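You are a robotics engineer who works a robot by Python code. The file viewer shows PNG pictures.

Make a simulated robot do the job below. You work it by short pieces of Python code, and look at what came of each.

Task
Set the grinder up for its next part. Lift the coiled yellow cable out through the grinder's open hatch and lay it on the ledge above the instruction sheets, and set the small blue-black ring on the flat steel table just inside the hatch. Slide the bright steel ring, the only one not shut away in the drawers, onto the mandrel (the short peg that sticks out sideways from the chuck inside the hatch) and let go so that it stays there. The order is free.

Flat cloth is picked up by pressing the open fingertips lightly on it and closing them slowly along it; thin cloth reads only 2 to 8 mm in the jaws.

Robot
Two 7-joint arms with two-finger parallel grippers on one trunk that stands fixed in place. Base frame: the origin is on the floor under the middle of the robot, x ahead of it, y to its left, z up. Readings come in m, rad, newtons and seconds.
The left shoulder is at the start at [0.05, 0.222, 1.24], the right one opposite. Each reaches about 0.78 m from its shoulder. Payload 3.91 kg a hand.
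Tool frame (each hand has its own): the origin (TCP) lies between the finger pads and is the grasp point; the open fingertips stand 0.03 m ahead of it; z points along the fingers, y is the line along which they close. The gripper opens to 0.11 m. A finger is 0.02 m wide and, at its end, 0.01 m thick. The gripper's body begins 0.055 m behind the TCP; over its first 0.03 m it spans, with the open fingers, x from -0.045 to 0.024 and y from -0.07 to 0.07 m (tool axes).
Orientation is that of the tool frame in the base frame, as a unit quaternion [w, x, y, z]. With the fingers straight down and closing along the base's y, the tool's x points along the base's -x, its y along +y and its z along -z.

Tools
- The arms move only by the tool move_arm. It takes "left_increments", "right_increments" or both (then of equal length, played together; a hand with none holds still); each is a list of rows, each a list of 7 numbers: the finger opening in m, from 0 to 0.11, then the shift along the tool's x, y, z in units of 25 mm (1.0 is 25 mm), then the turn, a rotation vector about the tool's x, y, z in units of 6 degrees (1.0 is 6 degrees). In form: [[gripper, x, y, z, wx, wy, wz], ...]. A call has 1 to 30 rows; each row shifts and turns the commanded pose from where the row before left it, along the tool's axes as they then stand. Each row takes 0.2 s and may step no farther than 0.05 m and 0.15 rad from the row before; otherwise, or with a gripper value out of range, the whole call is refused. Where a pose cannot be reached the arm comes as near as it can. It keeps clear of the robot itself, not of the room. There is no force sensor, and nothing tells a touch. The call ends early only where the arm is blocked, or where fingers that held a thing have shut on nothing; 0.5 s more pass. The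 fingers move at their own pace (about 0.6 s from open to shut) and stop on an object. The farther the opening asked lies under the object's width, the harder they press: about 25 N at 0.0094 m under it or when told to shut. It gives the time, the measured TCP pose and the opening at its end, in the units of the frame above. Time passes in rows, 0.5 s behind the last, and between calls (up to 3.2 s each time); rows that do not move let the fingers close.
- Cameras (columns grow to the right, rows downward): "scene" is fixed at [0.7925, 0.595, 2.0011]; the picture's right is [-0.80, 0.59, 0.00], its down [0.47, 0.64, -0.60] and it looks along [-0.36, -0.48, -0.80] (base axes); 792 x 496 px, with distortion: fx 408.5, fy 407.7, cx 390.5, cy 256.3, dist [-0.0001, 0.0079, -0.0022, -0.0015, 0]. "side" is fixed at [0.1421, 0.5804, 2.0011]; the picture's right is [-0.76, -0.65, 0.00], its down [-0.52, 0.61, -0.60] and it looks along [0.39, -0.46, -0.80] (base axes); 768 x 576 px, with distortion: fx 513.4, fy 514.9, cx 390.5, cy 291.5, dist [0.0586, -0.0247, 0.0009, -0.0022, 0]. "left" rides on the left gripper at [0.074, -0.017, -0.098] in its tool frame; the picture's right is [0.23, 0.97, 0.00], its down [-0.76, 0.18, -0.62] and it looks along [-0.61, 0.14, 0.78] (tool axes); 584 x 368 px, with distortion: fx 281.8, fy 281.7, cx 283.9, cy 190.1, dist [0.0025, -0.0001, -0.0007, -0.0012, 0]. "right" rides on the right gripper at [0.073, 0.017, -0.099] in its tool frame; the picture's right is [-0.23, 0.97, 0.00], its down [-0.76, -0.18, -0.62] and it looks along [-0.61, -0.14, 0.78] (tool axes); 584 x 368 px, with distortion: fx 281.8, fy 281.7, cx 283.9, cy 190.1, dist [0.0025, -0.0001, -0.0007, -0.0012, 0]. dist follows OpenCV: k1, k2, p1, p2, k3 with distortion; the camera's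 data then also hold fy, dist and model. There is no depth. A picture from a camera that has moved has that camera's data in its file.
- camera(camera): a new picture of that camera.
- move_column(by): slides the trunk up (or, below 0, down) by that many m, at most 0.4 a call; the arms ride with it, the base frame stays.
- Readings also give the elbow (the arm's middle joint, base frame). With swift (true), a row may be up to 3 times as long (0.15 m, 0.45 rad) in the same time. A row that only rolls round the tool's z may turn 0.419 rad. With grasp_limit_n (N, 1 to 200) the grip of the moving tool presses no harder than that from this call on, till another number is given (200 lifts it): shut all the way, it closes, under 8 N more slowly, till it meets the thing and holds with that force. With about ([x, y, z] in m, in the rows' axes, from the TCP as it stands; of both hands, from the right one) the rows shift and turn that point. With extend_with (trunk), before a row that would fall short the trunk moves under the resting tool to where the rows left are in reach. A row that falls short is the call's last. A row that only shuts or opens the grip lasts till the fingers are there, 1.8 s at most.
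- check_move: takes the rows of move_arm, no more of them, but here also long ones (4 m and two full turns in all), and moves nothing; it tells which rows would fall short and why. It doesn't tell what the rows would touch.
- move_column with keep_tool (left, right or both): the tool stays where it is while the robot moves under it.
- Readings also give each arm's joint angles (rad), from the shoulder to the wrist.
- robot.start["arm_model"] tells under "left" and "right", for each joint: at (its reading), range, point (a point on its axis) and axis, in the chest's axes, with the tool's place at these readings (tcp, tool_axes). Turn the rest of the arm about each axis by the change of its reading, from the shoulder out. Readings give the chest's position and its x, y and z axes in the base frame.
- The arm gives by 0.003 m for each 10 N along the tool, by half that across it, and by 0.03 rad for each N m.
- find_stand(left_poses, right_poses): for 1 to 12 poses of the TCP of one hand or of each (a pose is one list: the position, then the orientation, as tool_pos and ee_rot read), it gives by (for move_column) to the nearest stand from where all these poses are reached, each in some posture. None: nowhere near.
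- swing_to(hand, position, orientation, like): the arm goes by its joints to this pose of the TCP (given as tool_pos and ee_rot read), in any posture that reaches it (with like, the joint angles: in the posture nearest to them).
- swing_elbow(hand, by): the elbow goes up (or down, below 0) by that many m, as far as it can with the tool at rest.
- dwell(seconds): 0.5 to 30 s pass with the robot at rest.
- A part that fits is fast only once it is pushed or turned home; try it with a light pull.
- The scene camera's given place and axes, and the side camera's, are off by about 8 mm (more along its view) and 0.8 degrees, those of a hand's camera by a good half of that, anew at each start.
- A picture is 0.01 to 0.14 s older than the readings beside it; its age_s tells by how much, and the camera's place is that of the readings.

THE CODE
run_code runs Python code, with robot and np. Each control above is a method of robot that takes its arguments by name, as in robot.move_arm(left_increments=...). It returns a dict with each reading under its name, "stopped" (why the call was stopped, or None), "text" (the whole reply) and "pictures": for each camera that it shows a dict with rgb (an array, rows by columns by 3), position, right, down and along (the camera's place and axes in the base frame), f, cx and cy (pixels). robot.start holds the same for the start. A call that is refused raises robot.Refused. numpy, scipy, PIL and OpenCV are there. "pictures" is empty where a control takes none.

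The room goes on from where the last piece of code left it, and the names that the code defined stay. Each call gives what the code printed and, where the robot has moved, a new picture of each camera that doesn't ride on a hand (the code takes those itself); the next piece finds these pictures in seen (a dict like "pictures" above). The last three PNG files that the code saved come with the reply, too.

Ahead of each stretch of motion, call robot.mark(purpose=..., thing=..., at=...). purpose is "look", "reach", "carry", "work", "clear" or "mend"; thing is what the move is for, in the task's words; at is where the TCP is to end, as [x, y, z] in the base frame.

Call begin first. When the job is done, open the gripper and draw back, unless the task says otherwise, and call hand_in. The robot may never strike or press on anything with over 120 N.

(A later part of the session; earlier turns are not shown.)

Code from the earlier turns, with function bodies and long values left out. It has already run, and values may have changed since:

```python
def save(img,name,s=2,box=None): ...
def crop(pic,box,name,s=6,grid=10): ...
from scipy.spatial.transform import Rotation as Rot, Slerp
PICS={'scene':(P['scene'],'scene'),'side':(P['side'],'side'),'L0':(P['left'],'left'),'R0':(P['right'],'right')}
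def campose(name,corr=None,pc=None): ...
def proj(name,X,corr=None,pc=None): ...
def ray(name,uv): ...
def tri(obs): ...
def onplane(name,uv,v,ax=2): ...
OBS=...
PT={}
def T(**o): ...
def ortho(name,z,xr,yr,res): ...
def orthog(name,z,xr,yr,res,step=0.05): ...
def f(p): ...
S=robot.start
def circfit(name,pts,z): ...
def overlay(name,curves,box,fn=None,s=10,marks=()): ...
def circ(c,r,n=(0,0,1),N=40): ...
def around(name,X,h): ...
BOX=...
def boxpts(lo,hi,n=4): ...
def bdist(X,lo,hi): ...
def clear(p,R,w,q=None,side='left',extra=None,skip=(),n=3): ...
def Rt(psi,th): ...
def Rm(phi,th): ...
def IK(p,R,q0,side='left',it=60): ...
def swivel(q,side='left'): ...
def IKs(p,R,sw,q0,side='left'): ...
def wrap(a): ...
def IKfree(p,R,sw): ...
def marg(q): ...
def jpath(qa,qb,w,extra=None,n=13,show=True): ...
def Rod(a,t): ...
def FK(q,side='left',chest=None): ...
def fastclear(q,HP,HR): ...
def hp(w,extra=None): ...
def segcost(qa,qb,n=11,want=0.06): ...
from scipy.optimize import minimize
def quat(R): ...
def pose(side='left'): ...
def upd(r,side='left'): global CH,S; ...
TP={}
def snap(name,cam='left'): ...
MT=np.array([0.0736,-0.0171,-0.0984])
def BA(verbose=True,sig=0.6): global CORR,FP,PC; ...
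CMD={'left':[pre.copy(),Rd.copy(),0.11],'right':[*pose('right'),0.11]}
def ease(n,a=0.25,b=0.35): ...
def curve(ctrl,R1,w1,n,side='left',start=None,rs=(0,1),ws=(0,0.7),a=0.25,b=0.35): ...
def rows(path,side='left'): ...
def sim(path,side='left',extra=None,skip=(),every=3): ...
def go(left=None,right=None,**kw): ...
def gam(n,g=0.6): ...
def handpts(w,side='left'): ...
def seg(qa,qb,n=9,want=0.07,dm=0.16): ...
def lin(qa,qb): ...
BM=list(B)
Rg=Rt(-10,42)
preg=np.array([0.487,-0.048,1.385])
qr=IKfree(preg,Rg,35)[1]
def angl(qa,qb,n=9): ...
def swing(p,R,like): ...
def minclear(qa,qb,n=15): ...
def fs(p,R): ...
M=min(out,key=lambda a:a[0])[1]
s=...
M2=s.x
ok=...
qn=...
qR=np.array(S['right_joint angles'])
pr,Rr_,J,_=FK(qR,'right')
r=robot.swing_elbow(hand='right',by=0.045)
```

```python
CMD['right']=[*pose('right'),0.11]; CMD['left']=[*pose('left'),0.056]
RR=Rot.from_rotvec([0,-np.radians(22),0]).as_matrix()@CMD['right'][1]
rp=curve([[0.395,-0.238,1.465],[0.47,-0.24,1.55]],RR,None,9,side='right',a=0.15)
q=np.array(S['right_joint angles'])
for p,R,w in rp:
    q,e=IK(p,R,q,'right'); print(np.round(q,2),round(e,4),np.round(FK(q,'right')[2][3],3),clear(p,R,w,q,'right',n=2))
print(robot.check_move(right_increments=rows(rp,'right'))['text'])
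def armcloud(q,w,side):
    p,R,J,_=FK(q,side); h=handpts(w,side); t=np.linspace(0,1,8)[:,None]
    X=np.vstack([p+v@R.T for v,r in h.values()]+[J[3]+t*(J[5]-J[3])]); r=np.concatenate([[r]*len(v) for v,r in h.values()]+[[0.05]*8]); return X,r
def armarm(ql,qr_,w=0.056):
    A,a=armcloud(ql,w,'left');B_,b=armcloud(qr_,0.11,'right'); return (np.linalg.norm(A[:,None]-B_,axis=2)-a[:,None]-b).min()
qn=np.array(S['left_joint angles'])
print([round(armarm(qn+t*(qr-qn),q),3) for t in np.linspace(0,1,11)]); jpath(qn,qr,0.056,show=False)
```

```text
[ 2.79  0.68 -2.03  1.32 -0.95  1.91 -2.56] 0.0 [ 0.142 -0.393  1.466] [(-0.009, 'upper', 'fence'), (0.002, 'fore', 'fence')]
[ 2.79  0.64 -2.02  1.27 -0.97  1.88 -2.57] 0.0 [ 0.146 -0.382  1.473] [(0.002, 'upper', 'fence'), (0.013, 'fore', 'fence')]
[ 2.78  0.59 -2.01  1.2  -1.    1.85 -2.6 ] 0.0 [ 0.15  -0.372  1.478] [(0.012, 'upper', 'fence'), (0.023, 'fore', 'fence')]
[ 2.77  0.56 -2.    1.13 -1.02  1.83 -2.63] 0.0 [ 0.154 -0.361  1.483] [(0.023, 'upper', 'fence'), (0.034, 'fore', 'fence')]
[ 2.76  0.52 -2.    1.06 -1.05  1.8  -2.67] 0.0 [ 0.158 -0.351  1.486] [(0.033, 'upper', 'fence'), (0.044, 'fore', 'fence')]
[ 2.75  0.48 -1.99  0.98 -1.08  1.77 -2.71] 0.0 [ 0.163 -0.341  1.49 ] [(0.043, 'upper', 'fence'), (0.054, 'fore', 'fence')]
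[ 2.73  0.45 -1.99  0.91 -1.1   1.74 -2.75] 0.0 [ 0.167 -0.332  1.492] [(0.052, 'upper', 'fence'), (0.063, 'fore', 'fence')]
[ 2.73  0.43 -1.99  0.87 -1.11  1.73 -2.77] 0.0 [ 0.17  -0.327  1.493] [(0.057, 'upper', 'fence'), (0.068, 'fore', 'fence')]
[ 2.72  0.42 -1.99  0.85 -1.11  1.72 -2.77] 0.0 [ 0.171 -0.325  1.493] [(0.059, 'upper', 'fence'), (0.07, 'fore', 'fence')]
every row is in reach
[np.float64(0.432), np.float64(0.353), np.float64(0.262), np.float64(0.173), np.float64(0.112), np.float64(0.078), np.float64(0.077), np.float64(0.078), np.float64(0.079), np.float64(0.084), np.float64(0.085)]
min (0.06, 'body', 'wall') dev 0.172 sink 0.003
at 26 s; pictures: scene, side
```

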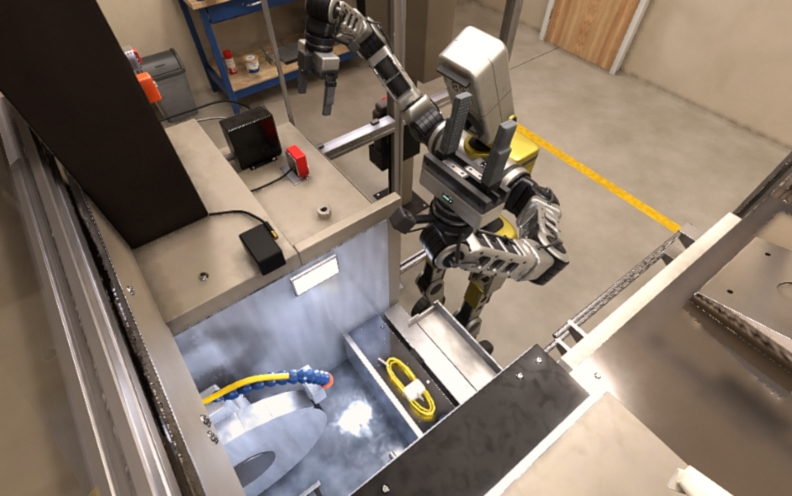

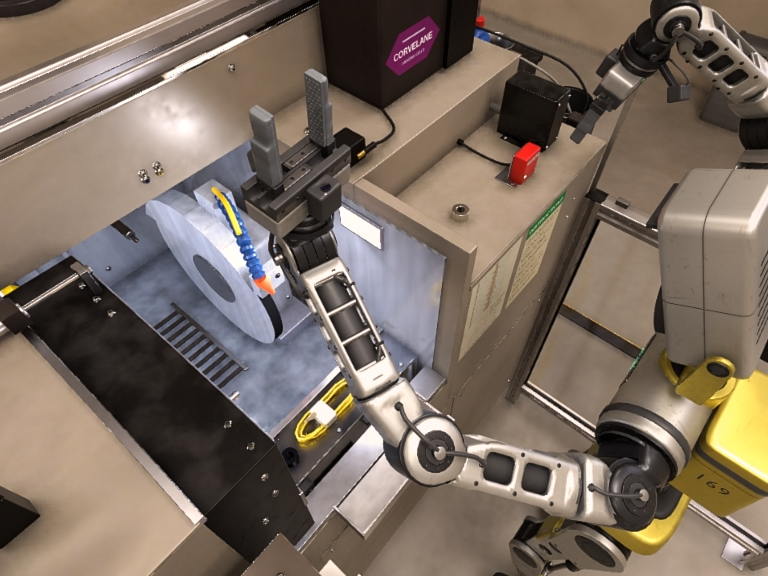

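```python
rp=curve([[0.395,-0.243,1.47],[0.47,-0.252,1.55]],RR,None,9,side='right',a=0.15)
robot.mark(purpose='mend',thing='right elbow off the guard panel',at=[0.47,-0.252,1.55])
r=go(right=rp); print(r['chest axes'],r['left_tool_pos'])
```

```text
t 28.3 stopped None pos [0.4713, -0.2556, 1.549] w 0.1099 q [2.704, 0.44, -1.955, 0.822, -1.143, 1.744, -2.808] elbow [0.1756, -0.334, 1.4896] chest [0.0001, 0.0009, 1.2401]
right err mm [ 1.3 -3.6 -1. ] deg [0.42 0.31 0.24]
[[1.0, 0.0, -0.0001], [0.0, 1.0, -0.0001], [0.0001, 0.0001, 1.0]] [0.4757, 0.336, 1.7197]
at 28 s; pictures: scene, side
```

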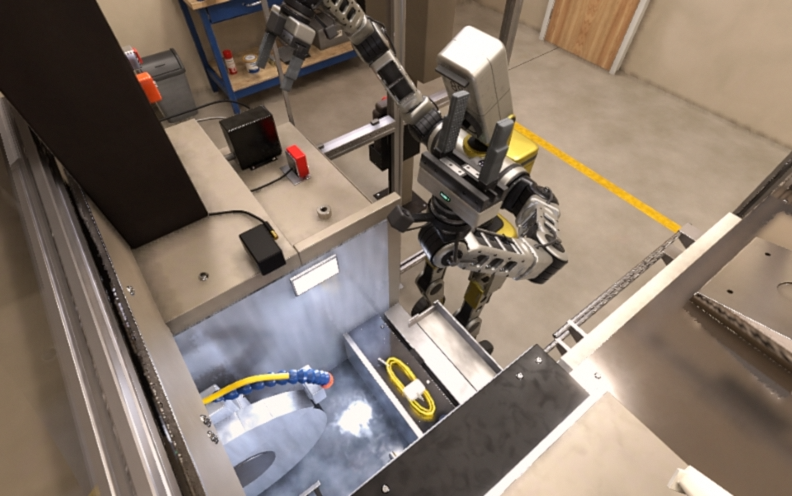

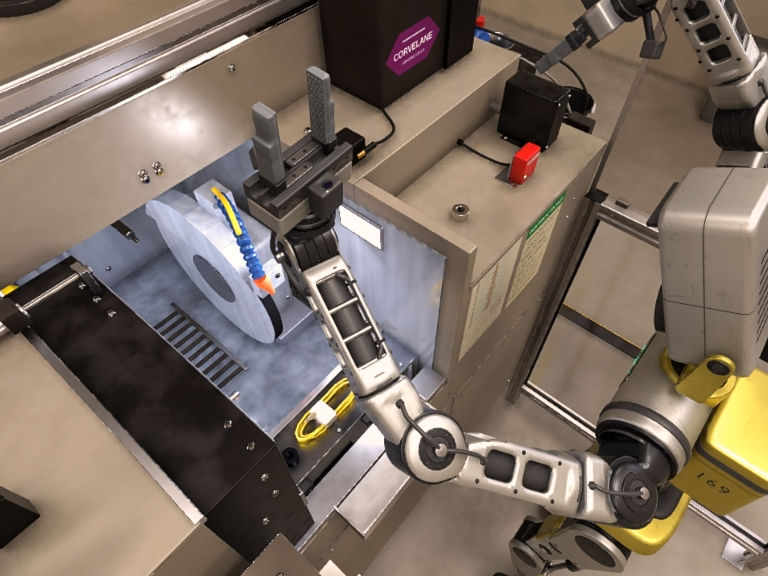

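```python
CH=[0,0,1.241]
BL=np.array([b[0] for b in BOX.values()]);BH=np.array([b[1] for b in BOX.values()])
qn=np.array(S['left_joint angles']); qr=IKfree(preg,Rg,35)[1]; jpath(qn,qr,0.056,n=9)
print(min(armarm(qn+t*(qr-qn),np.array(S['right_joint angles'])) for t in np.linspace(0,1,15)))
robot.mark(purpose='reach',thing='bright steel ring',at=[0.50,-0.05,1.30])
if minclear(qn,qr)>0.04:
    r=swing(preg,Rg,qr)
    save(snap('L6')['rgb'],'a.png',2); print(proj('L6',PT['steel']))
```

```text
[0.48 0.34 1.72] [-0.1  0.   1. ] el [0.27 0.38 1.36] (0.109, 'upper', 'handles')
  [0.45 0.21 1.72] [-0.2 -0.4  0.9] el [0.27 0.36 1.38] (0.135, 'upper', 'handles')
  [0.42 0.09 1.69] [-0.3 -0.7  0.7] el [0.27 0.34 1.4 ] (0.157, 'fore', 'wall')
  [ 0.39 -0.    1.63] [-0.3 -0.9  0.3] el [0.27 0.32 1.42] (0.135, 'fore', 'wall')
  [ 0.39 -0.06  1.55] [-0.3 -1.  -0.1] el [0.26 0.3  1.44] (0.109, 'body', 'wall')
  [ 0.4  -0.09  1.48] [-0.1 -0.9 -0.5] el [0.25 0.28 1.46] (0.088, 'body', 'wall')
  [ 0.42 -0.09  1.42] [ 0.1 -0.7 -0.7] el [0.24 0.26 1.47] (0.073, 'body', 'wall')
  [ 0.45 -0.07  1.39] [ 0.4 -0.4 -0.8] el [0.22 0.24 1.48] (0.062, 'body', 'wall')
  [ 0.49 -0.05  1.38] [ 0.7 -0.1 -0.7] el [0.21 0.22 1.49] (0.053, 'body', 'wall')
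min (0.053, 'body', 'wall') dev 0.175 sink 0
0.08386832627066895
t 32.4 stopped None pos [0.4867, -0.0484, 1.3832] w 0.0559 q [2.597, 0.047, -1.991, 1.3, -1.098, 1.178, 0.979] elbow [0.209, 0.2189, 1.4902] chest [-0.0, 0.0009, 1.24]
err mm [-0.3 -0.4 -1.8] [-0.19  0.12 -0.04]
[279.8275 149.8211]
at 32 s; pictures: scene, side, a.png
```

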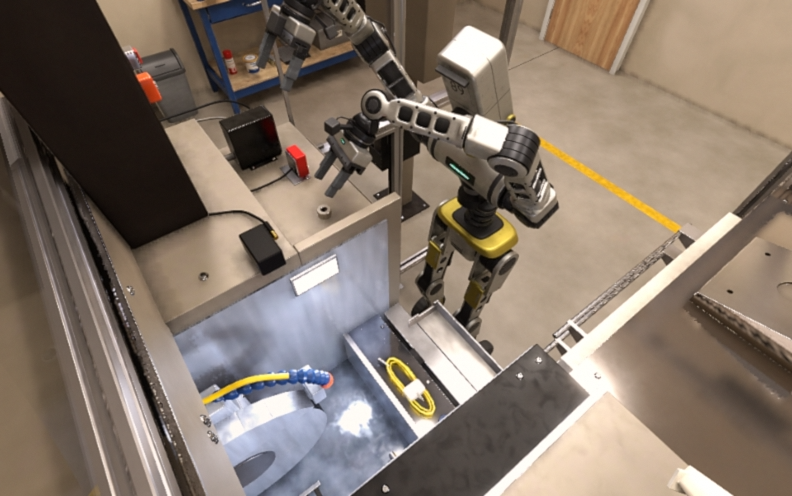

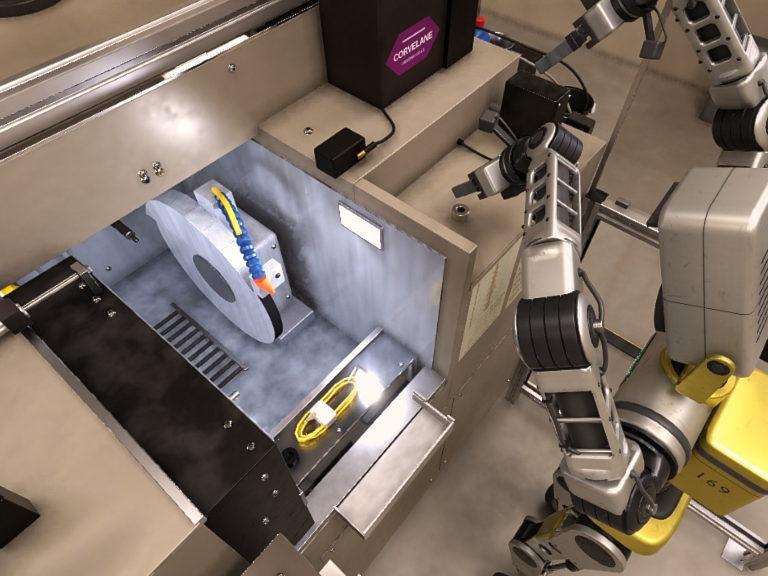

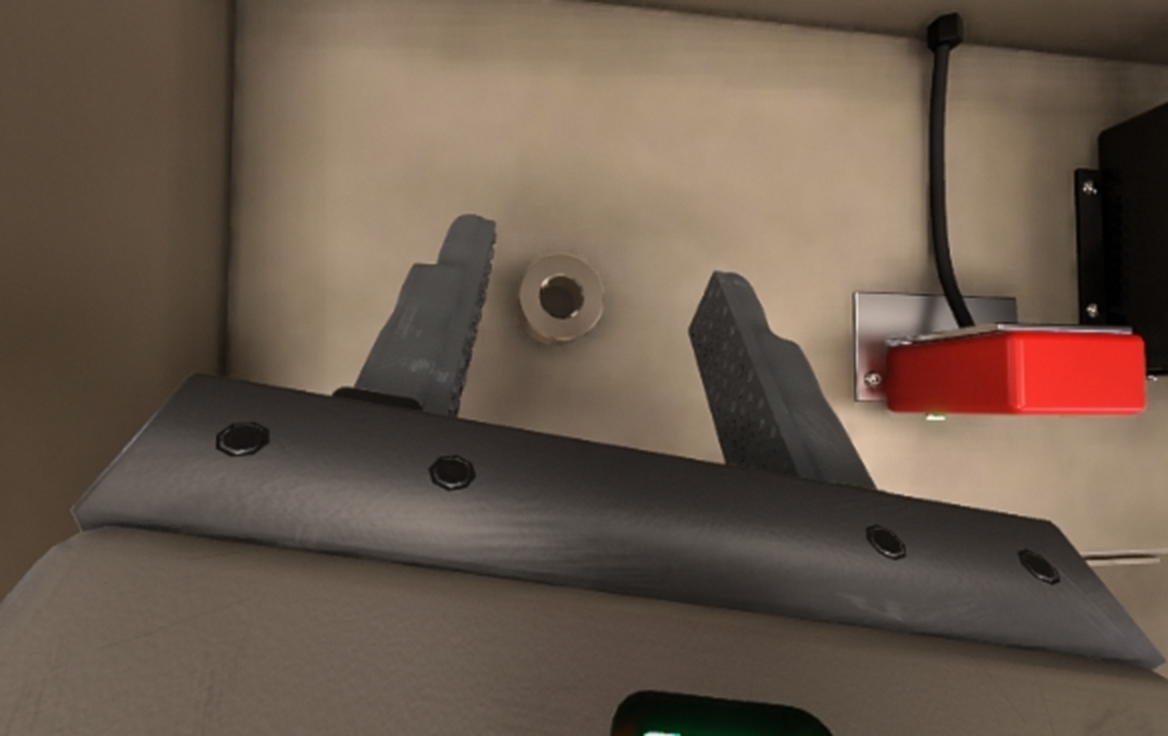

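```python
crop(PICS['L6'][0],(250,118,312,180),'a.png',14)
crop(PICS['L6'][0],(415,70,584,220),'b.png',6)
crop(PICS['R1'][0],(245,60,540,180),'c.png',5)
```

```text
at 32 s; pictures: a.png, b.png, c.png
```

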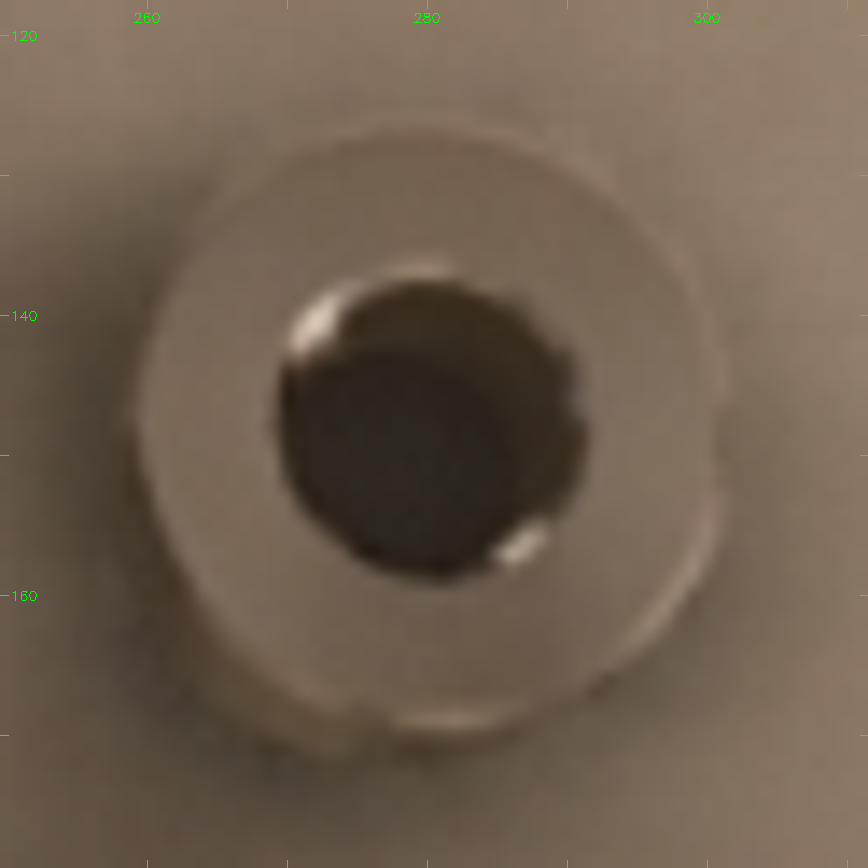

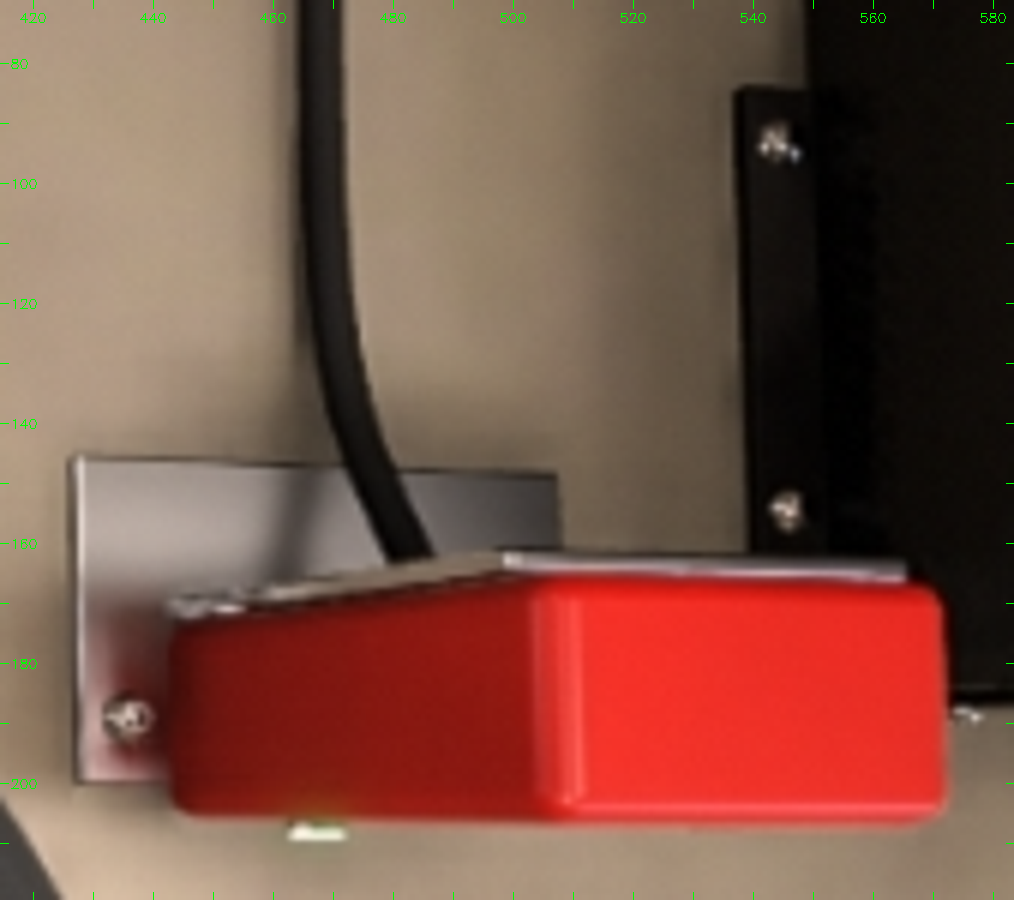

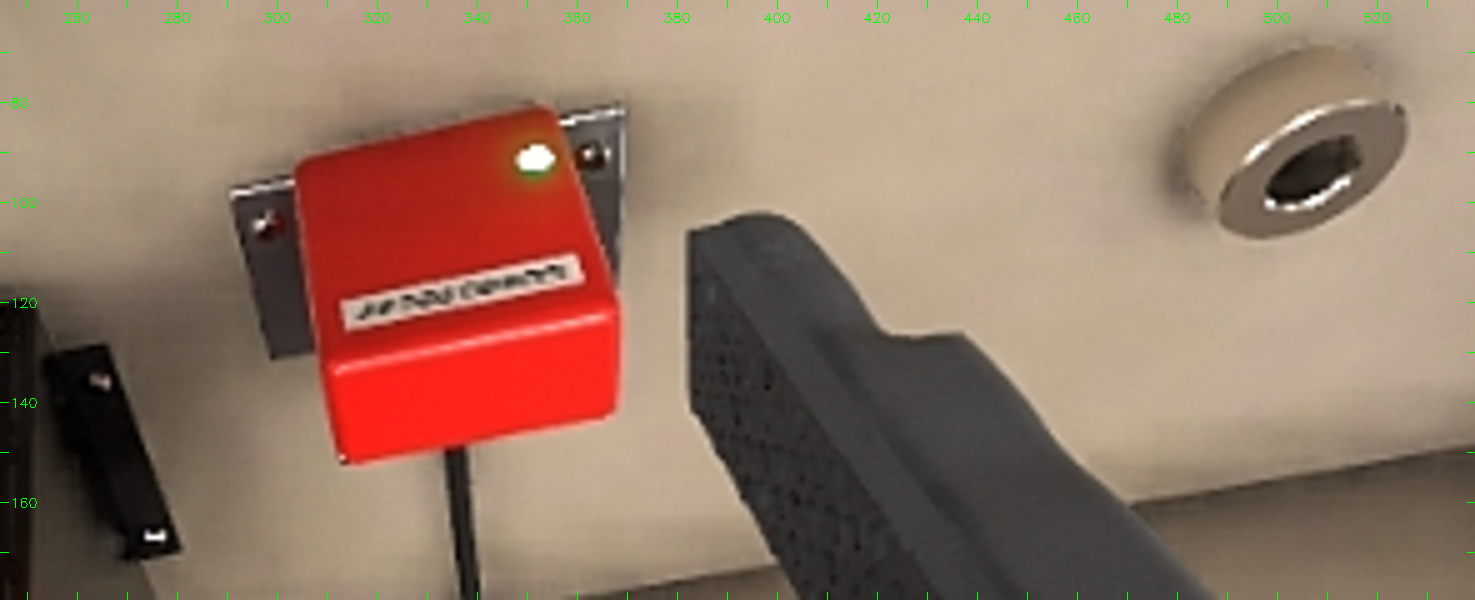

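```python
OBS['steel'].update(L6=(280.4,148.0),R1=(507.2,93.6))
OBS['plate1']={'scene':(294.5,184.5),'side':(494.5,176.9),'R0':(187.3,229.5),'L6':(427,145)}
OBS['plate2']={'L6':(427,200),'R1':(369.3,80.8)}
OBS['plate3']={'L6':(507.3,148),'R1':(298.7,131.3),'scene':(279.3,167.7)}
OBS['pscrew']={'L6':(436,189),'R1':(363.3,90.7)}
OBS['bscrew1']={'L6':(544.3,93),'R1':(275.5,167),'side':(505,137.2),'scene':(253,167)}
OBS['bscrew2']={'L6':(545.8,154.5),'R1':(264.5,135.8),'scene':(273,158.5)}
BA(['steel','plate1','plate2','plate3','pscrew','bscrew1','bscrew2','mtip','screw_mid'])
o6=[(250+x/14-.5,118+y/14-.5) for x,y in[(135,420),(165,560),(450,733),(620,665),(718,530),(730,370),(600,168),(420,120),(290,145),(160,300)]]
for z in (1.284,1.288,1.292): print(z,circfit('L6',o6,z))
```

```text
screw_mid [0.4957 0.3503 0.9762] sd [1.1 1.  2.4] {'scene': (-0.5, 0.2), 'side': (0.5, 0.2), 'L0': (-0.1, 0.0), 'R0': (0.3, 0.1)}
mtip [0.6803 0.4418 1.0491] sd [1.3 1.1 2.1] {'scene': (0.0, -0.2), 'side': (-0.2, -0.0), 'L0': (0.3, -0.0), 'R0': (-0.2, 0.1)}
steel [ 0.5157 -0.0517  1.2925] sd [0.9 0.8 1.6] {'scene': (0.5, -0.0), 'side': (0.2, 0.1), 'R0': (0.2, -0.0), 'L6': (0.0, -0.1), 'R1': (-0.1, 0.2)}
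plate1 [ 0.5257 -0.1887  1.2748] sd [1.2 1.7 2.2] {'scene': (-0.5, 0.1), 'side': (-0.4, 0.3), 'R0': (-0.1, 0.4), 'L6': (0.0, 0.4)}
plate2 [ 0.4766 -0.1889  1.2738] sd [1.  1.2 1.6] {'L6': (0.3, -0.4), 'R1': (0.2, -0.5)}
plate3 [ 0.5259 -0.2729  1.2748] sd [1.2 1.5 1.6] {'L6': (-0.2, 0.2), 'R1': (-0.0, 0.2), 'scene': (-0.4, -0.3)}
pscrew [ 0.486  -0.1958  1.2763] sd [1.  1.2 1.6] {'L6': (-0.1, 0.1), 'R1': (-0.1, 0.2)}
bscrew1 [ 0.5817 -0.316   1.2754] sd [1.4 1.7 1.6] {'L6': (-0.1, -0.0), 'R1': (0.1, -0.2), 'side': (0.0, -0.3), 'scene': (-0.1, -0.1)}
bscrew2 [ 0.5209 -0.315   1.2758] sd [1.2 1.6 1.6] {'L6': (-0.1, -0.1), 'R1': (-0.1, 0.1), 'scene': (0.4, -0.2)}
left [-0.0074  0.0051  0.0003 -0.0037 -0.0023 -0.0053] FP [0.0094 0.0301] [-0.2 -0.1 -0.5  0.2  0.3 -0.   0.3 -0.3 -0.4 -0.4 -0.8  0.1  1.2  0.5]
1.284 (array([ 0.5176, -0.0532,  0.0175]), array([-0.2,  0.2,  0.3, -0.2, -0.2, -0.1,  0.2, -0.1,  0.3, -0.3]))
1.288 (array([ 0.5169, -0.0526,  0.0172]), array([-0.2,  0.2,  0.3, -0.2, -0.2, -0.1,  0.2, -0.1,  0.3, -0.3]))
1.292 (array([ 0.5161, -0.0521,  0.0169]), array([-0.2,  0.2,  0.3, -0.2, -0.2, -0.1,  0.2, -0.1,  0.3, -0.3]))
at 32 s; pictures: none, as the robot has not moved
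```

```python
BOX['ledge']=((0.398,-0.45,0.0),(0.65,0.08,1.272)); BOX['wall']=((0.397,0.077,0.9),(1.0,0.105,1.384))
corner=np.array([0.5155,-0.0517,1.2757]); g=corner-Rg@[-0.0095,0,0.03]; print(g)
path=curve([g+[0,0,0.04],g],None,None,8); sim(path)
robot.mark(purpose='reach',thing='bright steel ring',at=g.tolist())
r=go(path)
snap('L7'); c=PT['steel']; overlay('L7',[circ(c,0.017),circ(c,0.009)],(200,70,420,240),'a.png',s=5);
```

```text
[ 0.5027 -0.0494  1.3044]
0 [ 0.488 -0.048  1.382] [ 2.59  0.04 -2.    1.3  -1.1   1.17  0.98] 0.0 [(0.051, 'body', 'wall'), (0.075, 'f2b', 'wall')]
3 [ 0.499 -0.049  1.343] [ 2.56  0.04 -2.04  1.38 -1.16  1.08  1.06] 0.0 [(0.042, 'f1', 'ledge'), (0.042, 'f2', 'ledge')]
6 [ 0.503 -0.049  1.307] [ 2.53  0.04 -2.09  1.47 -1.21  1.    1.14] 0.0 [(0.006, 'f1', 'ledge'), (0.006, 'f2', 'ledge')]
7 [ 0.503 -0.049  1.304] [ 2.53  0.04 -2.09  1.47 -1.21  0.99  1.14] 0.0 [(0.003, 'f1', 'ledge'), (0.003, 'f2', 'ledge')]
t 34.4 stopped None pos [0.5027, -0.0506, 1.3046] w 0.0559 q [2.527, 0.042, -2.08, 1.475, -1.227, 1.002, 1.15] elbow [0.2292, 0.2145, 1.4773] chest [-0.0, 0.0008, 1.24]
left err mm [ 0.  -1.2  0.2] deg [ 0.15 -0.12 -0.01]
at 34 s; pictures: scene, side, a.png
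```

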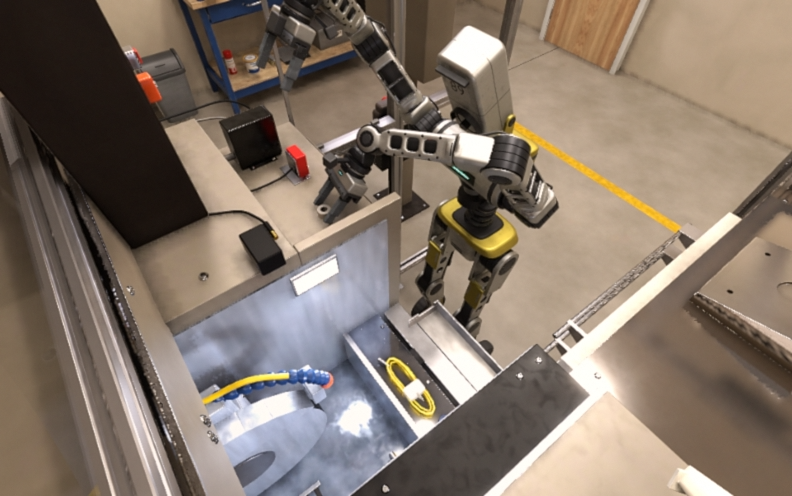

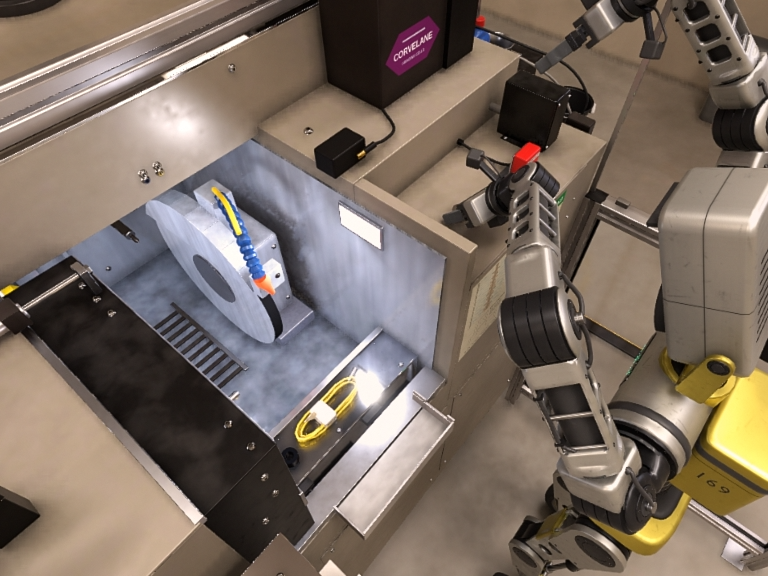

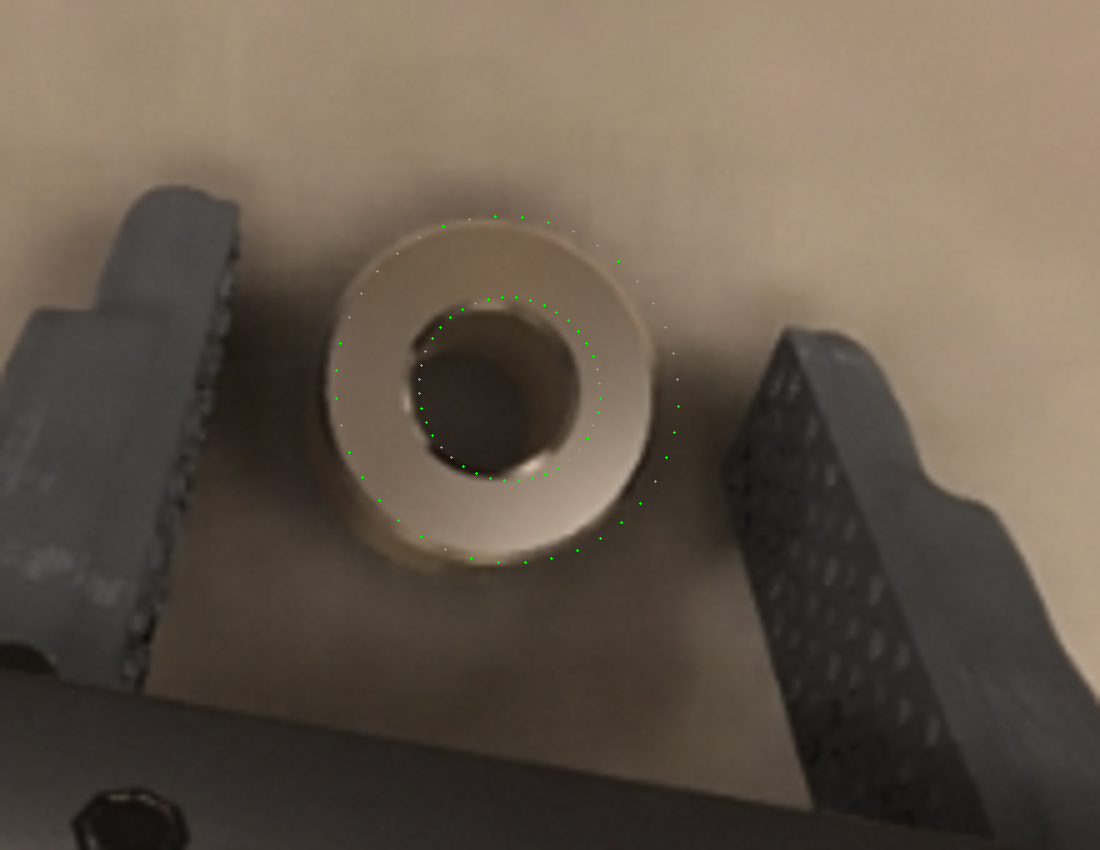

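```python
print([proj('L7',PT[k]) for k in('plate1','plate2','pscrew')])
crop(PICS['L7'][0],(484,130,584,260),'a.png',8)
crop(PICS['L7'][0],(258,108,338,188),'b.png',12)
print(PICS['L7'][0]['position'],TP['L7'][0]+TP['L7'][1]@MT,g+Rg@MT)
print(PICS['L6'][0]['position'],TP['L6'][0]+TP['L6'][1]@MT,preg+Rg@MT)
```

```text
[array([511.2839, 143.863 ]), array([512.404 , 223.0936]), array([525.5021, 207.8322])]
[ 0.4938 -0.0304  1.4275] [ 0.4944 -0.0321  1.427 ] [ 0.4947 -0.0307  1.4267]
[ 0.48   -0.0286  1.5078] [ 0.479  -0.0292  1.5055] [ 0.479  -0.0292  1.5074]
at 34 s; pictures: a.png, b.png
```

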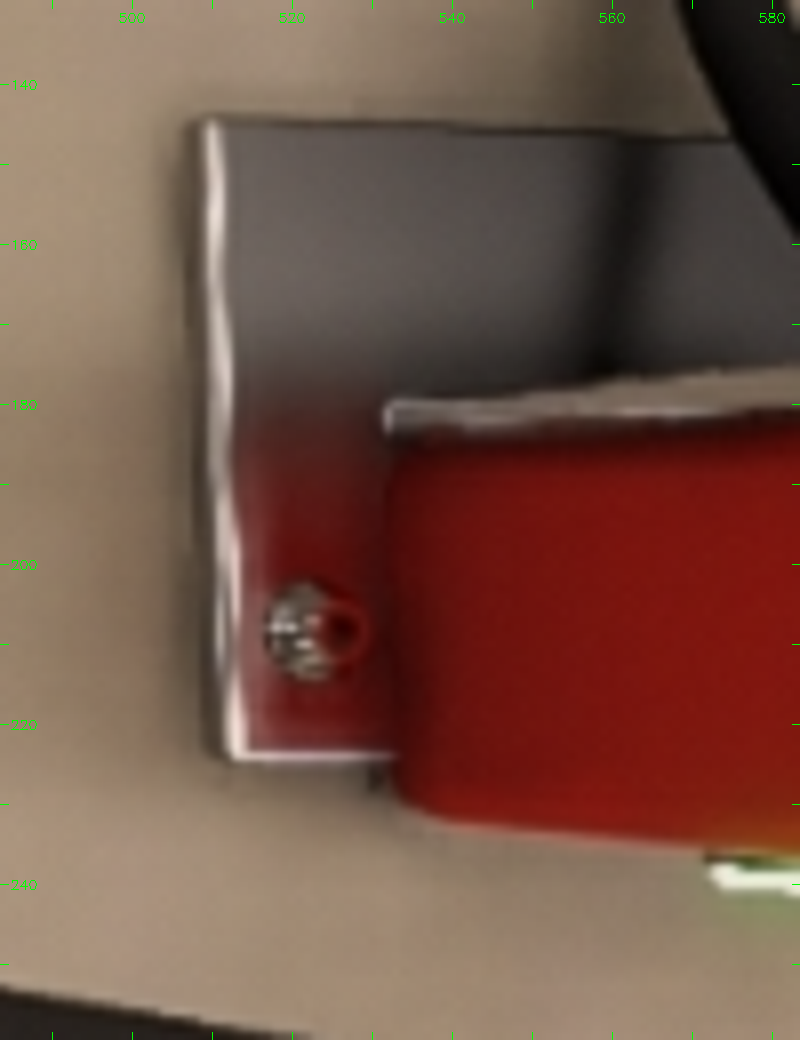

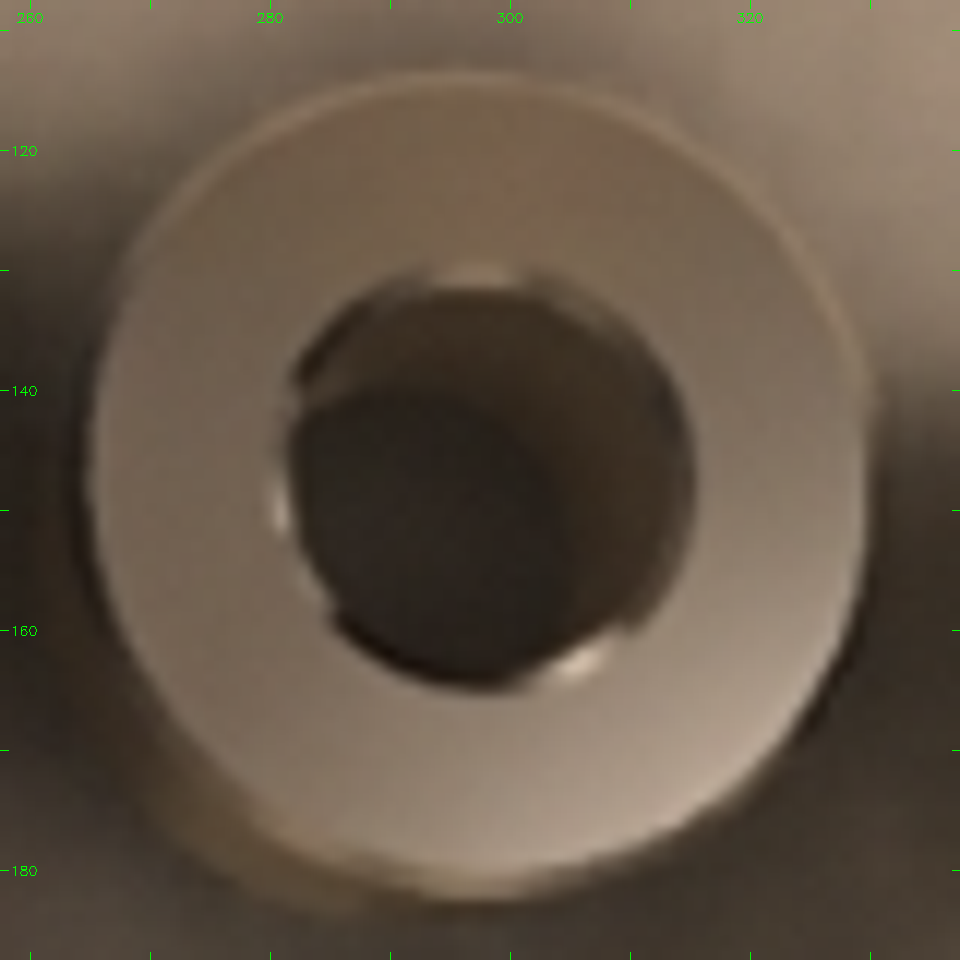

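```python
OBS['steel']['L7']=(297.2,147.8); OBS['plate1']['L7']=(509.5,144.3); OBS['plate2']['L7']=(512,224.3); OBS['pscrew']['L7']=(524,208.3)
BA(['steel','plate1','plate2','mtip'])
r=go([[g,Rg,0.0]])
crop(snap('L8'),(228,98,368,208),'a.png',8)
BOX['cable']=((0.513,0.228,0.97),(0.567,0.43,1.0)); BOX['tab']=((0.535,0.36,0.99),(0.55,0.395,1.025)); BOX['dark']=((0.51,0.44,0.97),(0.545,0.475,0.994))
BL=np.array([b[0] for b in BOX.values()]);BH=np.array([b[1] for b in BOX.values()])
p7,R7=TP['L7']; ax=R7.T@[0,0,-1]; t7,d7=ray('L7',(297.2,147.8)); dist=np.linalg.norm(PT['steel']-t7)
tt,dd=ray('tool',(297.2,147.8)); top=tt+dd*dist; print('top in tool',top,'axis',ax)
ax=np.array([ax[0],0,ax[2]]);ax/=np.linalg.norm(ax); top[1]=0; front=top+0.02*ax
RING=np.vstack([circ(top,0.017,ax,8),circ(front,0.017,ax,8)])
PHI=40; Ri=Rm(PHI,42)
prei=PT['mtip']+[0,-0.05,0]-Ri@front; print(prei)
c1=curve([g+[0,0,0.2],[0.47,0.0,1.56],[0.55,0.32,1.60],[0.55,0.36,1.3],[0.54,0.36,1.06],prei],Ri,None,30,rs=(0.1,0.9),a=0.15,b=0.2)
sim(c1,extra=RING,every=2)
rr=np.array(rows(c1)); print(np.linalg.norm(rr[:,1:4],axis=1).max()*.025,np.linalg.norm(rr[:,4:],axis=1).max()*6)
```

```text
mtip [0.68   0.4418 1.0494] sd [1.3 1.1 2.1] {'scene': (0.0, -0.2), 'side': (-0.2, -0.0), 'L0': (0.3, -0.1), 'R0': (-0.2, 0.1)}
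steel [ 0.5155 -0.0505  1.2929] sd [0.7 0.7 1.5] {'scene': (0.5, 0.0), 'side': (0.1, 0.2), 'R0': (0.2, -0.1), 'L6': (-0.6, -0.1), 'R1': (-0.0, 0.1), 'L7': (0.5, -0.0)}
plate1 [ 0.5254 -0.1876  1.2753] sd [0.9 1.5 1.7] {'scene': (-0.5, 0.1), 'side': (-0.4, 0.3), 'R0': (-0.1, 0.4), 'L6': (-0.1, 0.5), 'L7': (0.0, -0.0)}
plate2 [ 0.4762 -0.1877  1.2751] sd [0.8 1.1 1.3] {'L6': (0.7, -0.1), 'R1': (0.3, -0.3), 'L7': (-0.2, -0.1)}
left [-0.0074  0.005   0.0004 -0.0039 -0.0027 -0.0053] FP [0.0094 0.0301] [-0.2 -0.1 -0.5  0.2  0.3 -0.   0.3 -0.3 -0.5 -0.4 -0.8  0.1  1.1  0.5]
t 35.3 stopped None pos [0.5028, -0.0506, 1.3047] w 0.0334 q [2.527, 0.042, -2.08, 1.475, -1.227, 1.002, 1.148] elbow [0.2292, 0.2145, 1.4773] chest [-0.0, 0.0008, 1.24]
left err mm [ 0.1 -1.2  0.3] deg [ 0.15 -0.12 -0.01]
top in tool [ 0.0016 -0.0018  0.0179] axis [-0.6703  0.0029  0.742 ]
[0.6699 0.3596 1.0579]
0 [ 0.503 -0.049  1.308] [ 2.53  0.05 -2.08  1.46 -1.22  1.01  1.14] 0.0 [(0.004, 'load', 'ledge'), (0.007, 'f1', 'ledge')]
2 [ 0.502 -0.049  1.34 ] [ 2.54  0.05 -2.04  1.38 -1.17  1.08  1.06] 0.0 [(0.036, 'load', 'ledge'), (0.039, 'f1', 'ledge')]
4 [ 0.5   -0.039  1.404] [ 2.57  0.03 -1.98  1.18 -1.09  1.25  0.87] 0.0 [(0.059, 'body', 'wall'), (0.08, 'f2b', 'wall')]
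6 [ 0.499 -0.004  1.466] [ 2.59 -0.03 -1.95  0.86 -1.05  1.51  0.53] 0.0 [(0.077, 'f2', 'wall'), (0.08, 'load', 'wall')]
8 [0.504 0.059 1.499] [ 2.59 -0.02 -1.98  0.69 -1.08  1.68  0.23] 0.0 [(0.08, 'load', 'wall'), (0.085, 'f1', 'wall')]
10 [0.513 0.13  1.496] [ 2.6   0.11 -2.04  0.77 -1.15  1.7   0.03] 0.0 [(0.073, 'f1', 'wall'), (0.076, 'load', 'wall')]
12 [0.523 0.195 1.466] [ 2.61  0.26 -2.11  0.99 -1.24  1.65 -0.08] 0.0 [(0.085, 'f1', 'wall'), (0.087, 'f1b', 'wall')]
14 [0.533 0.248 1.418] [ 2.6   0.4  -2.19  1.21 -1.35  1.57 -0.13] 0.0 [(0.069, 'body', 'wall'), (0.106, 'f1b', 'wall')]
16 [0.542 0.289 1.359] [ 2.58  0.5  -2.29  1.41 -1.49  1.48 -0.14] 0.0 [(0.076, 'body', 'wall'), (0.078, 'cam', 'wall')]
18 [0.552 0.319 1.295] [ 2.52  0.54 -2.4   1.56 -1.65  1.4  -0.1 ] 0.0 [(0.056, 'wrist', 'wall'), (0.063, 'cam', 'lamp')]
20 [0.564 0.34  1.226] [ 2.42  0.53 -2.51  1.63 -1.83  1.33 -0.03] 0.0 [(0.057, 'wrist', 'wall'), (0.068, 'fore', 'wall')]
22 [0.58  0.352 1.157] [ 2.24  0.49 -2.57  1.61 -2.02  1.31  0.04] 0.0 [(0.058, 'wrist', 'wall'), (0.069, 'fore', 'wall')]
24 [0.608 0.359 1.094] [ 2.01  0.42 -2.57  1.45 -2.16  1.3   0.05] 0.0 [(0.052, 'body', 'cable'), (0.056, 'f1b', 'tab')]
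26 [0.644 0.36  1.063] [ 1.86  0.35 -2.55  1.2  -2.14  1.21 -0.01] 0.0 [(0.028, 'body', 'cable'), (0.032, 'body', 'tab')]
28 [0.667 0.36  1.058] [ 1.79  0.3  -2.53  1.03 -2.11  1.17 -0.08] 0.0 [(0.038, 'cam', 'wheel'), (0.039, 'body', 'cable')]
29 [0.67  0.36  1.058] [ 1.78  0.29 -2.52  1.01 -2.11  1.16 -0.1 ] 0.0 [(0.035, 'cam', 'wheel'), (0.039, 'body', 'wheel')]
0.03611567304425368 4.734129436358331
at 35 s; pictures: scene, side, a.png
```

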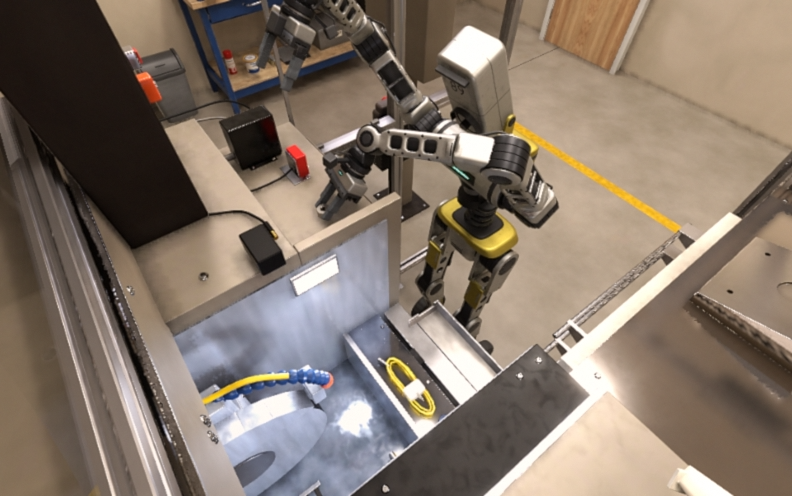

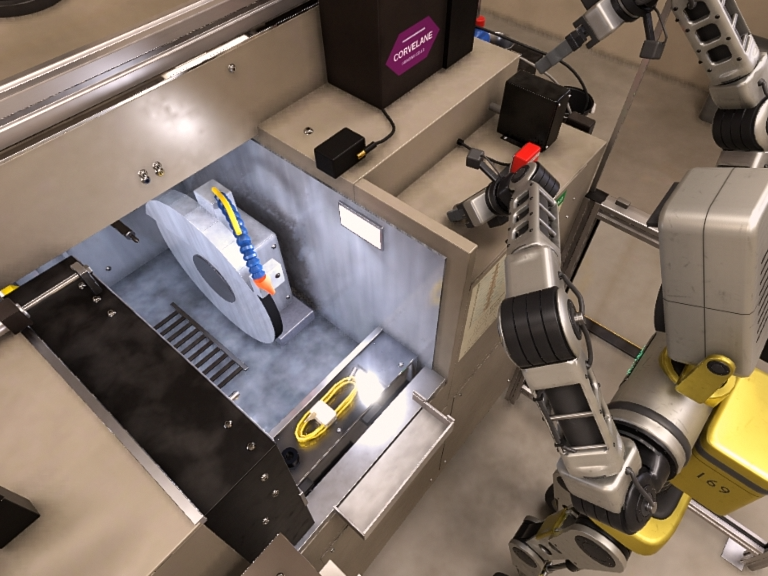

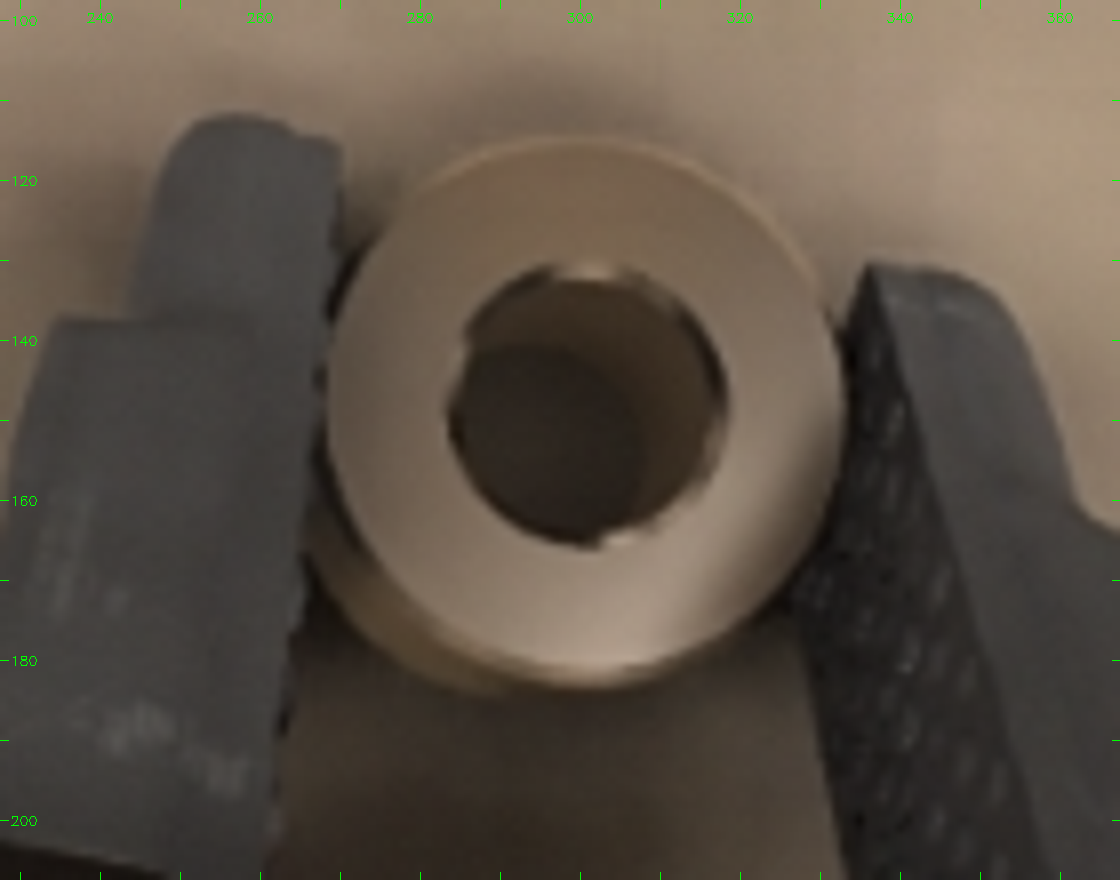

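```python
HP,HR=hp(0.034,RING)
Rmid=Rg@Rot.from_rotvec(0.45*Rot.from_matrix(Rg.T@Ri).as_rotvec()).as_matrix()
pmid=np.array([0.525,0.27,1.42])
c1=curve([g+[0,0,0.17],[0.47,0.0,1.52],[0.51,0.2,1.51],pmid],Rmid,None,18,rs=(0.2,1),a=0.25,b=0.25)
sim(c1,extra=RING,every=2)
q=np.array(S['left_joint angles']); qRt=np.array(S['right_joint angles']); aa=[]
for p,R,w in c1: q,_=IK(p,R,q); aa.append(armarm(q,qRt))
print(min(aa))
for off in ([-0.04,-0.05,0.025],[-0.05,-0.045,0.03]):
  look=PT['mtip']+off-Ri@front
  for sw in (55,65):
    ql=IKfree(look,Ri,sw)[1]; print(off,sw,np.round(ql,2)); jpath(q,ql,0.034,extra=RING,n=21,show=False)
jpath(q,ql,0.034,extra=RING,n=9)
```

```text
0 [ 0.503 -0.049  1.308] [ 2.53  0.05 -2.08  1.46 -1.22  1.01  1.14] 0.0 [(0.004, 'load', 'ledge'), (0.007, 'f1', 'ledge')]
2 [ 0.502 -0.049  1.339] [ 2.54  0.05 -2.04  1.38 -1.17  1.08  1.06] 0.0 [(0.035, 'load', 'ledge'), (0.038, 'f1', 'ledge')]
4 [ 0.499 -0.039  1.4  ] [ 2.58  0.05 -1.98  1.22 -1.1   1.22  0.91] 0.0 [(0.055, 'body', 'wall'), (0.08, 'f2b', 'wall')]
6 [ 0.494 -0.005  1.459] [ 2.6   0.02 -1.95  0.97 -1.05  1.45  0.62] 0.0 [(0.072, 'f2', 'wall'), (0.077, 'load', 'wall')]
8 [0.494 0.057 1.488] [ 2.62  0.08 -1.97  0.89 -1.07  1.59  0.38] 0.0 [(0.071, 'load', 'wall'), (0.077, 'f1', 'wall')]
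10 [0.5   0.126 1.489] [ 2.63  0.19 -2.01  0.94 -1.12  1.64  0.19] 0.0 [(0.067, 'f1', 'wall'), (0.068, 'load', 'wall')]
12 [0.51  0.192 1.473] [ 2.64  0.32 -2.07  1.04 -1.2   1.64  0.04] 0.0 [(0.087, 'f1', 'wall'), (0.094, 'f1b', 'wall')]
14 [0.52  0.246 1.444] [ 2.63  0.43 -2.13  1.16 -1.28  1.6  -0.06] 0.0 [(0.094, 'body', 'wall'), (0.115, 'f1b', 'wall')]
16 [0.524 0.268 1.423] [ 2.63  0.49 -2.17  1.24 -1.33  1.56 -0.09] 0.0 [(0.093, 'body', 'wall'), (0.128, 'f1b', 'wall')]
17 [0.525 0.27  1.42 ] [ 2.62  0.5  -2.17  1.25 -1.34  1.56 -0.09] 0.0 [(0.093, 'body', 'wall'), (0.129, 'f1b', 'wall')]
0.09577364537581812
[-0.04, -0.05, 0.025] 55 [ 1.82  0.51 -2.29  1.31 -2.33  1.38 -0.1 ]
min (0.025, 'body', 'nozzle') dev 0.036 sink 0
[-0.04, -0.05, 0.025] 65 [ 1.72  0.57 -2.1   1.31 -2.45  1.46 -0.18]
min (0.025, 'body', 'nozzle') dev 0.035 sink 0
[-0.05, -0.045, 0.03] 55 [ 1.85  0.54 -2.3   1.38 -2.33  1.4  -0.09]
min (0.032, 'cam', 'nozzle') dev 0.034 sink 0
[-0.05, -0.045, 0.03] 65 [ 1.75  0.6  -2.11  1.38 -2.46  1.47 -0.17]
min (0.034, 'body', 'nozzle') dev 0.034 sink 0
  [0.53 0.27 1.42] [ 0.5  0.3 -0.8] el [0.19 0.35 1.47] (0.093, 'body', 'wall')
  [0.55 0.29 1.38] [ 0.5  0.4 -0.8] el [0.22 0.35 1.45] (0.086, 'body', 'wall')
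  [0.57 0.31 1.34] [ 0.5  0.5 -0.7] el [0.24 0.36 1.43] (0.086, 'f2', 'nozzle')
  [0.59 0.32 1.3 ] [ 0.5  0.6 -0.7] el [0.26 0.36 1.41] (0.062, 'wrist', 'wall')
  [0.6  0.34 1.26] [ 0.4  0.6 -0.6] el [0.27 0.36 1.38] (0.048, 'cam', 'nozzle')
  [0.61 0.35 1.21] [ 0.4  0.7 -0.6] el [0.28 0.37 1.36] (0.037, 'cam', 'nozzle')
  [0.62 0.36 1.17] [ 0.5  0.7 -0.5] el [0.29 0.37 1.33] (0.034, 'cam', 'nozzle')
  [0.62 0.36 1.13] [ 0.5  0.7 -0.5] el [0.3  0.37 1.3 ] (0.034, 'body', 'nozzle')
  [0.62 0.36 1.09] [ 0.5  0.7 -0.4] el [0.3  0.38 1.28] (0.045, 'body', 'cable')
min (0.034, 'body', 'nozzle') dev 0.034 sink 0
at 35 s; pictures: none, as the robot has not moved
```

```python
pmid=np.array([0.515,0.27,1.42])
c1=curve([g+[0,0,0.17],[0.47,0.0,1.52],[0.505,0.2,1.51],pmid],Rmid,None,18,rs=(0.2,1),a=0.25,b=0.25)
look=PT['mtip']+[-0.057,-0.045,0.034]-Ri@front; ql=IKfree(look,Ri,60)[1]
seat=PT['mtip']+[0,0.026,0]-Ri@front
ck=robot.check_move(left_increments=rows(c1))['text']; print(ck)
assert 'every row' in ck
robot.mark(purpose='carry',thing='bright steel ring',at=seat.tolist())
r=go(c1)
qn=np.array(S['left_joint angles']); c=minclear(qn,ql,25); print(c)
if not r['stopped'] and c>0.033 and r['left_grip_width']>0.03:
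    r=swing(look,Ri,ql)
    save(snap('L9')['rgb'],'a.png',2); print(proj('L9',PT['mtip']))
```

```text
every row is in reach
t 39.3 stopped None pos [0.5146, 0.2696, 1.4201] w 0.0334 q [2.618, 0.539, -2.112, 1.304, -1.379, 1.599, -0.054] elbow [0.1918, 0.3584, 1.4651] chest [0.0, 0.0016, 1.2406]
left err mm [-0.4 -0.4  0.1] deg [-0.26 -0.21  0.03]
0.03837441181141153
t 41.5 stopped None pos [0.6137, 0.3646, 1.0934] w 0.0334 q [1.81, 0.597, -2.194, 1.417, -2.407, 1.463, -0.126] elbow [0.3009, 0.3772, 1.2883] chest [-0.0001, 0.0013, 1.2408]
err mm [ 0.8 -0.   1.5] [ 0.04 -0.05  0.09]
[284.0095  74.0745]
at 41 s; pictures: scene, side, a.png
```

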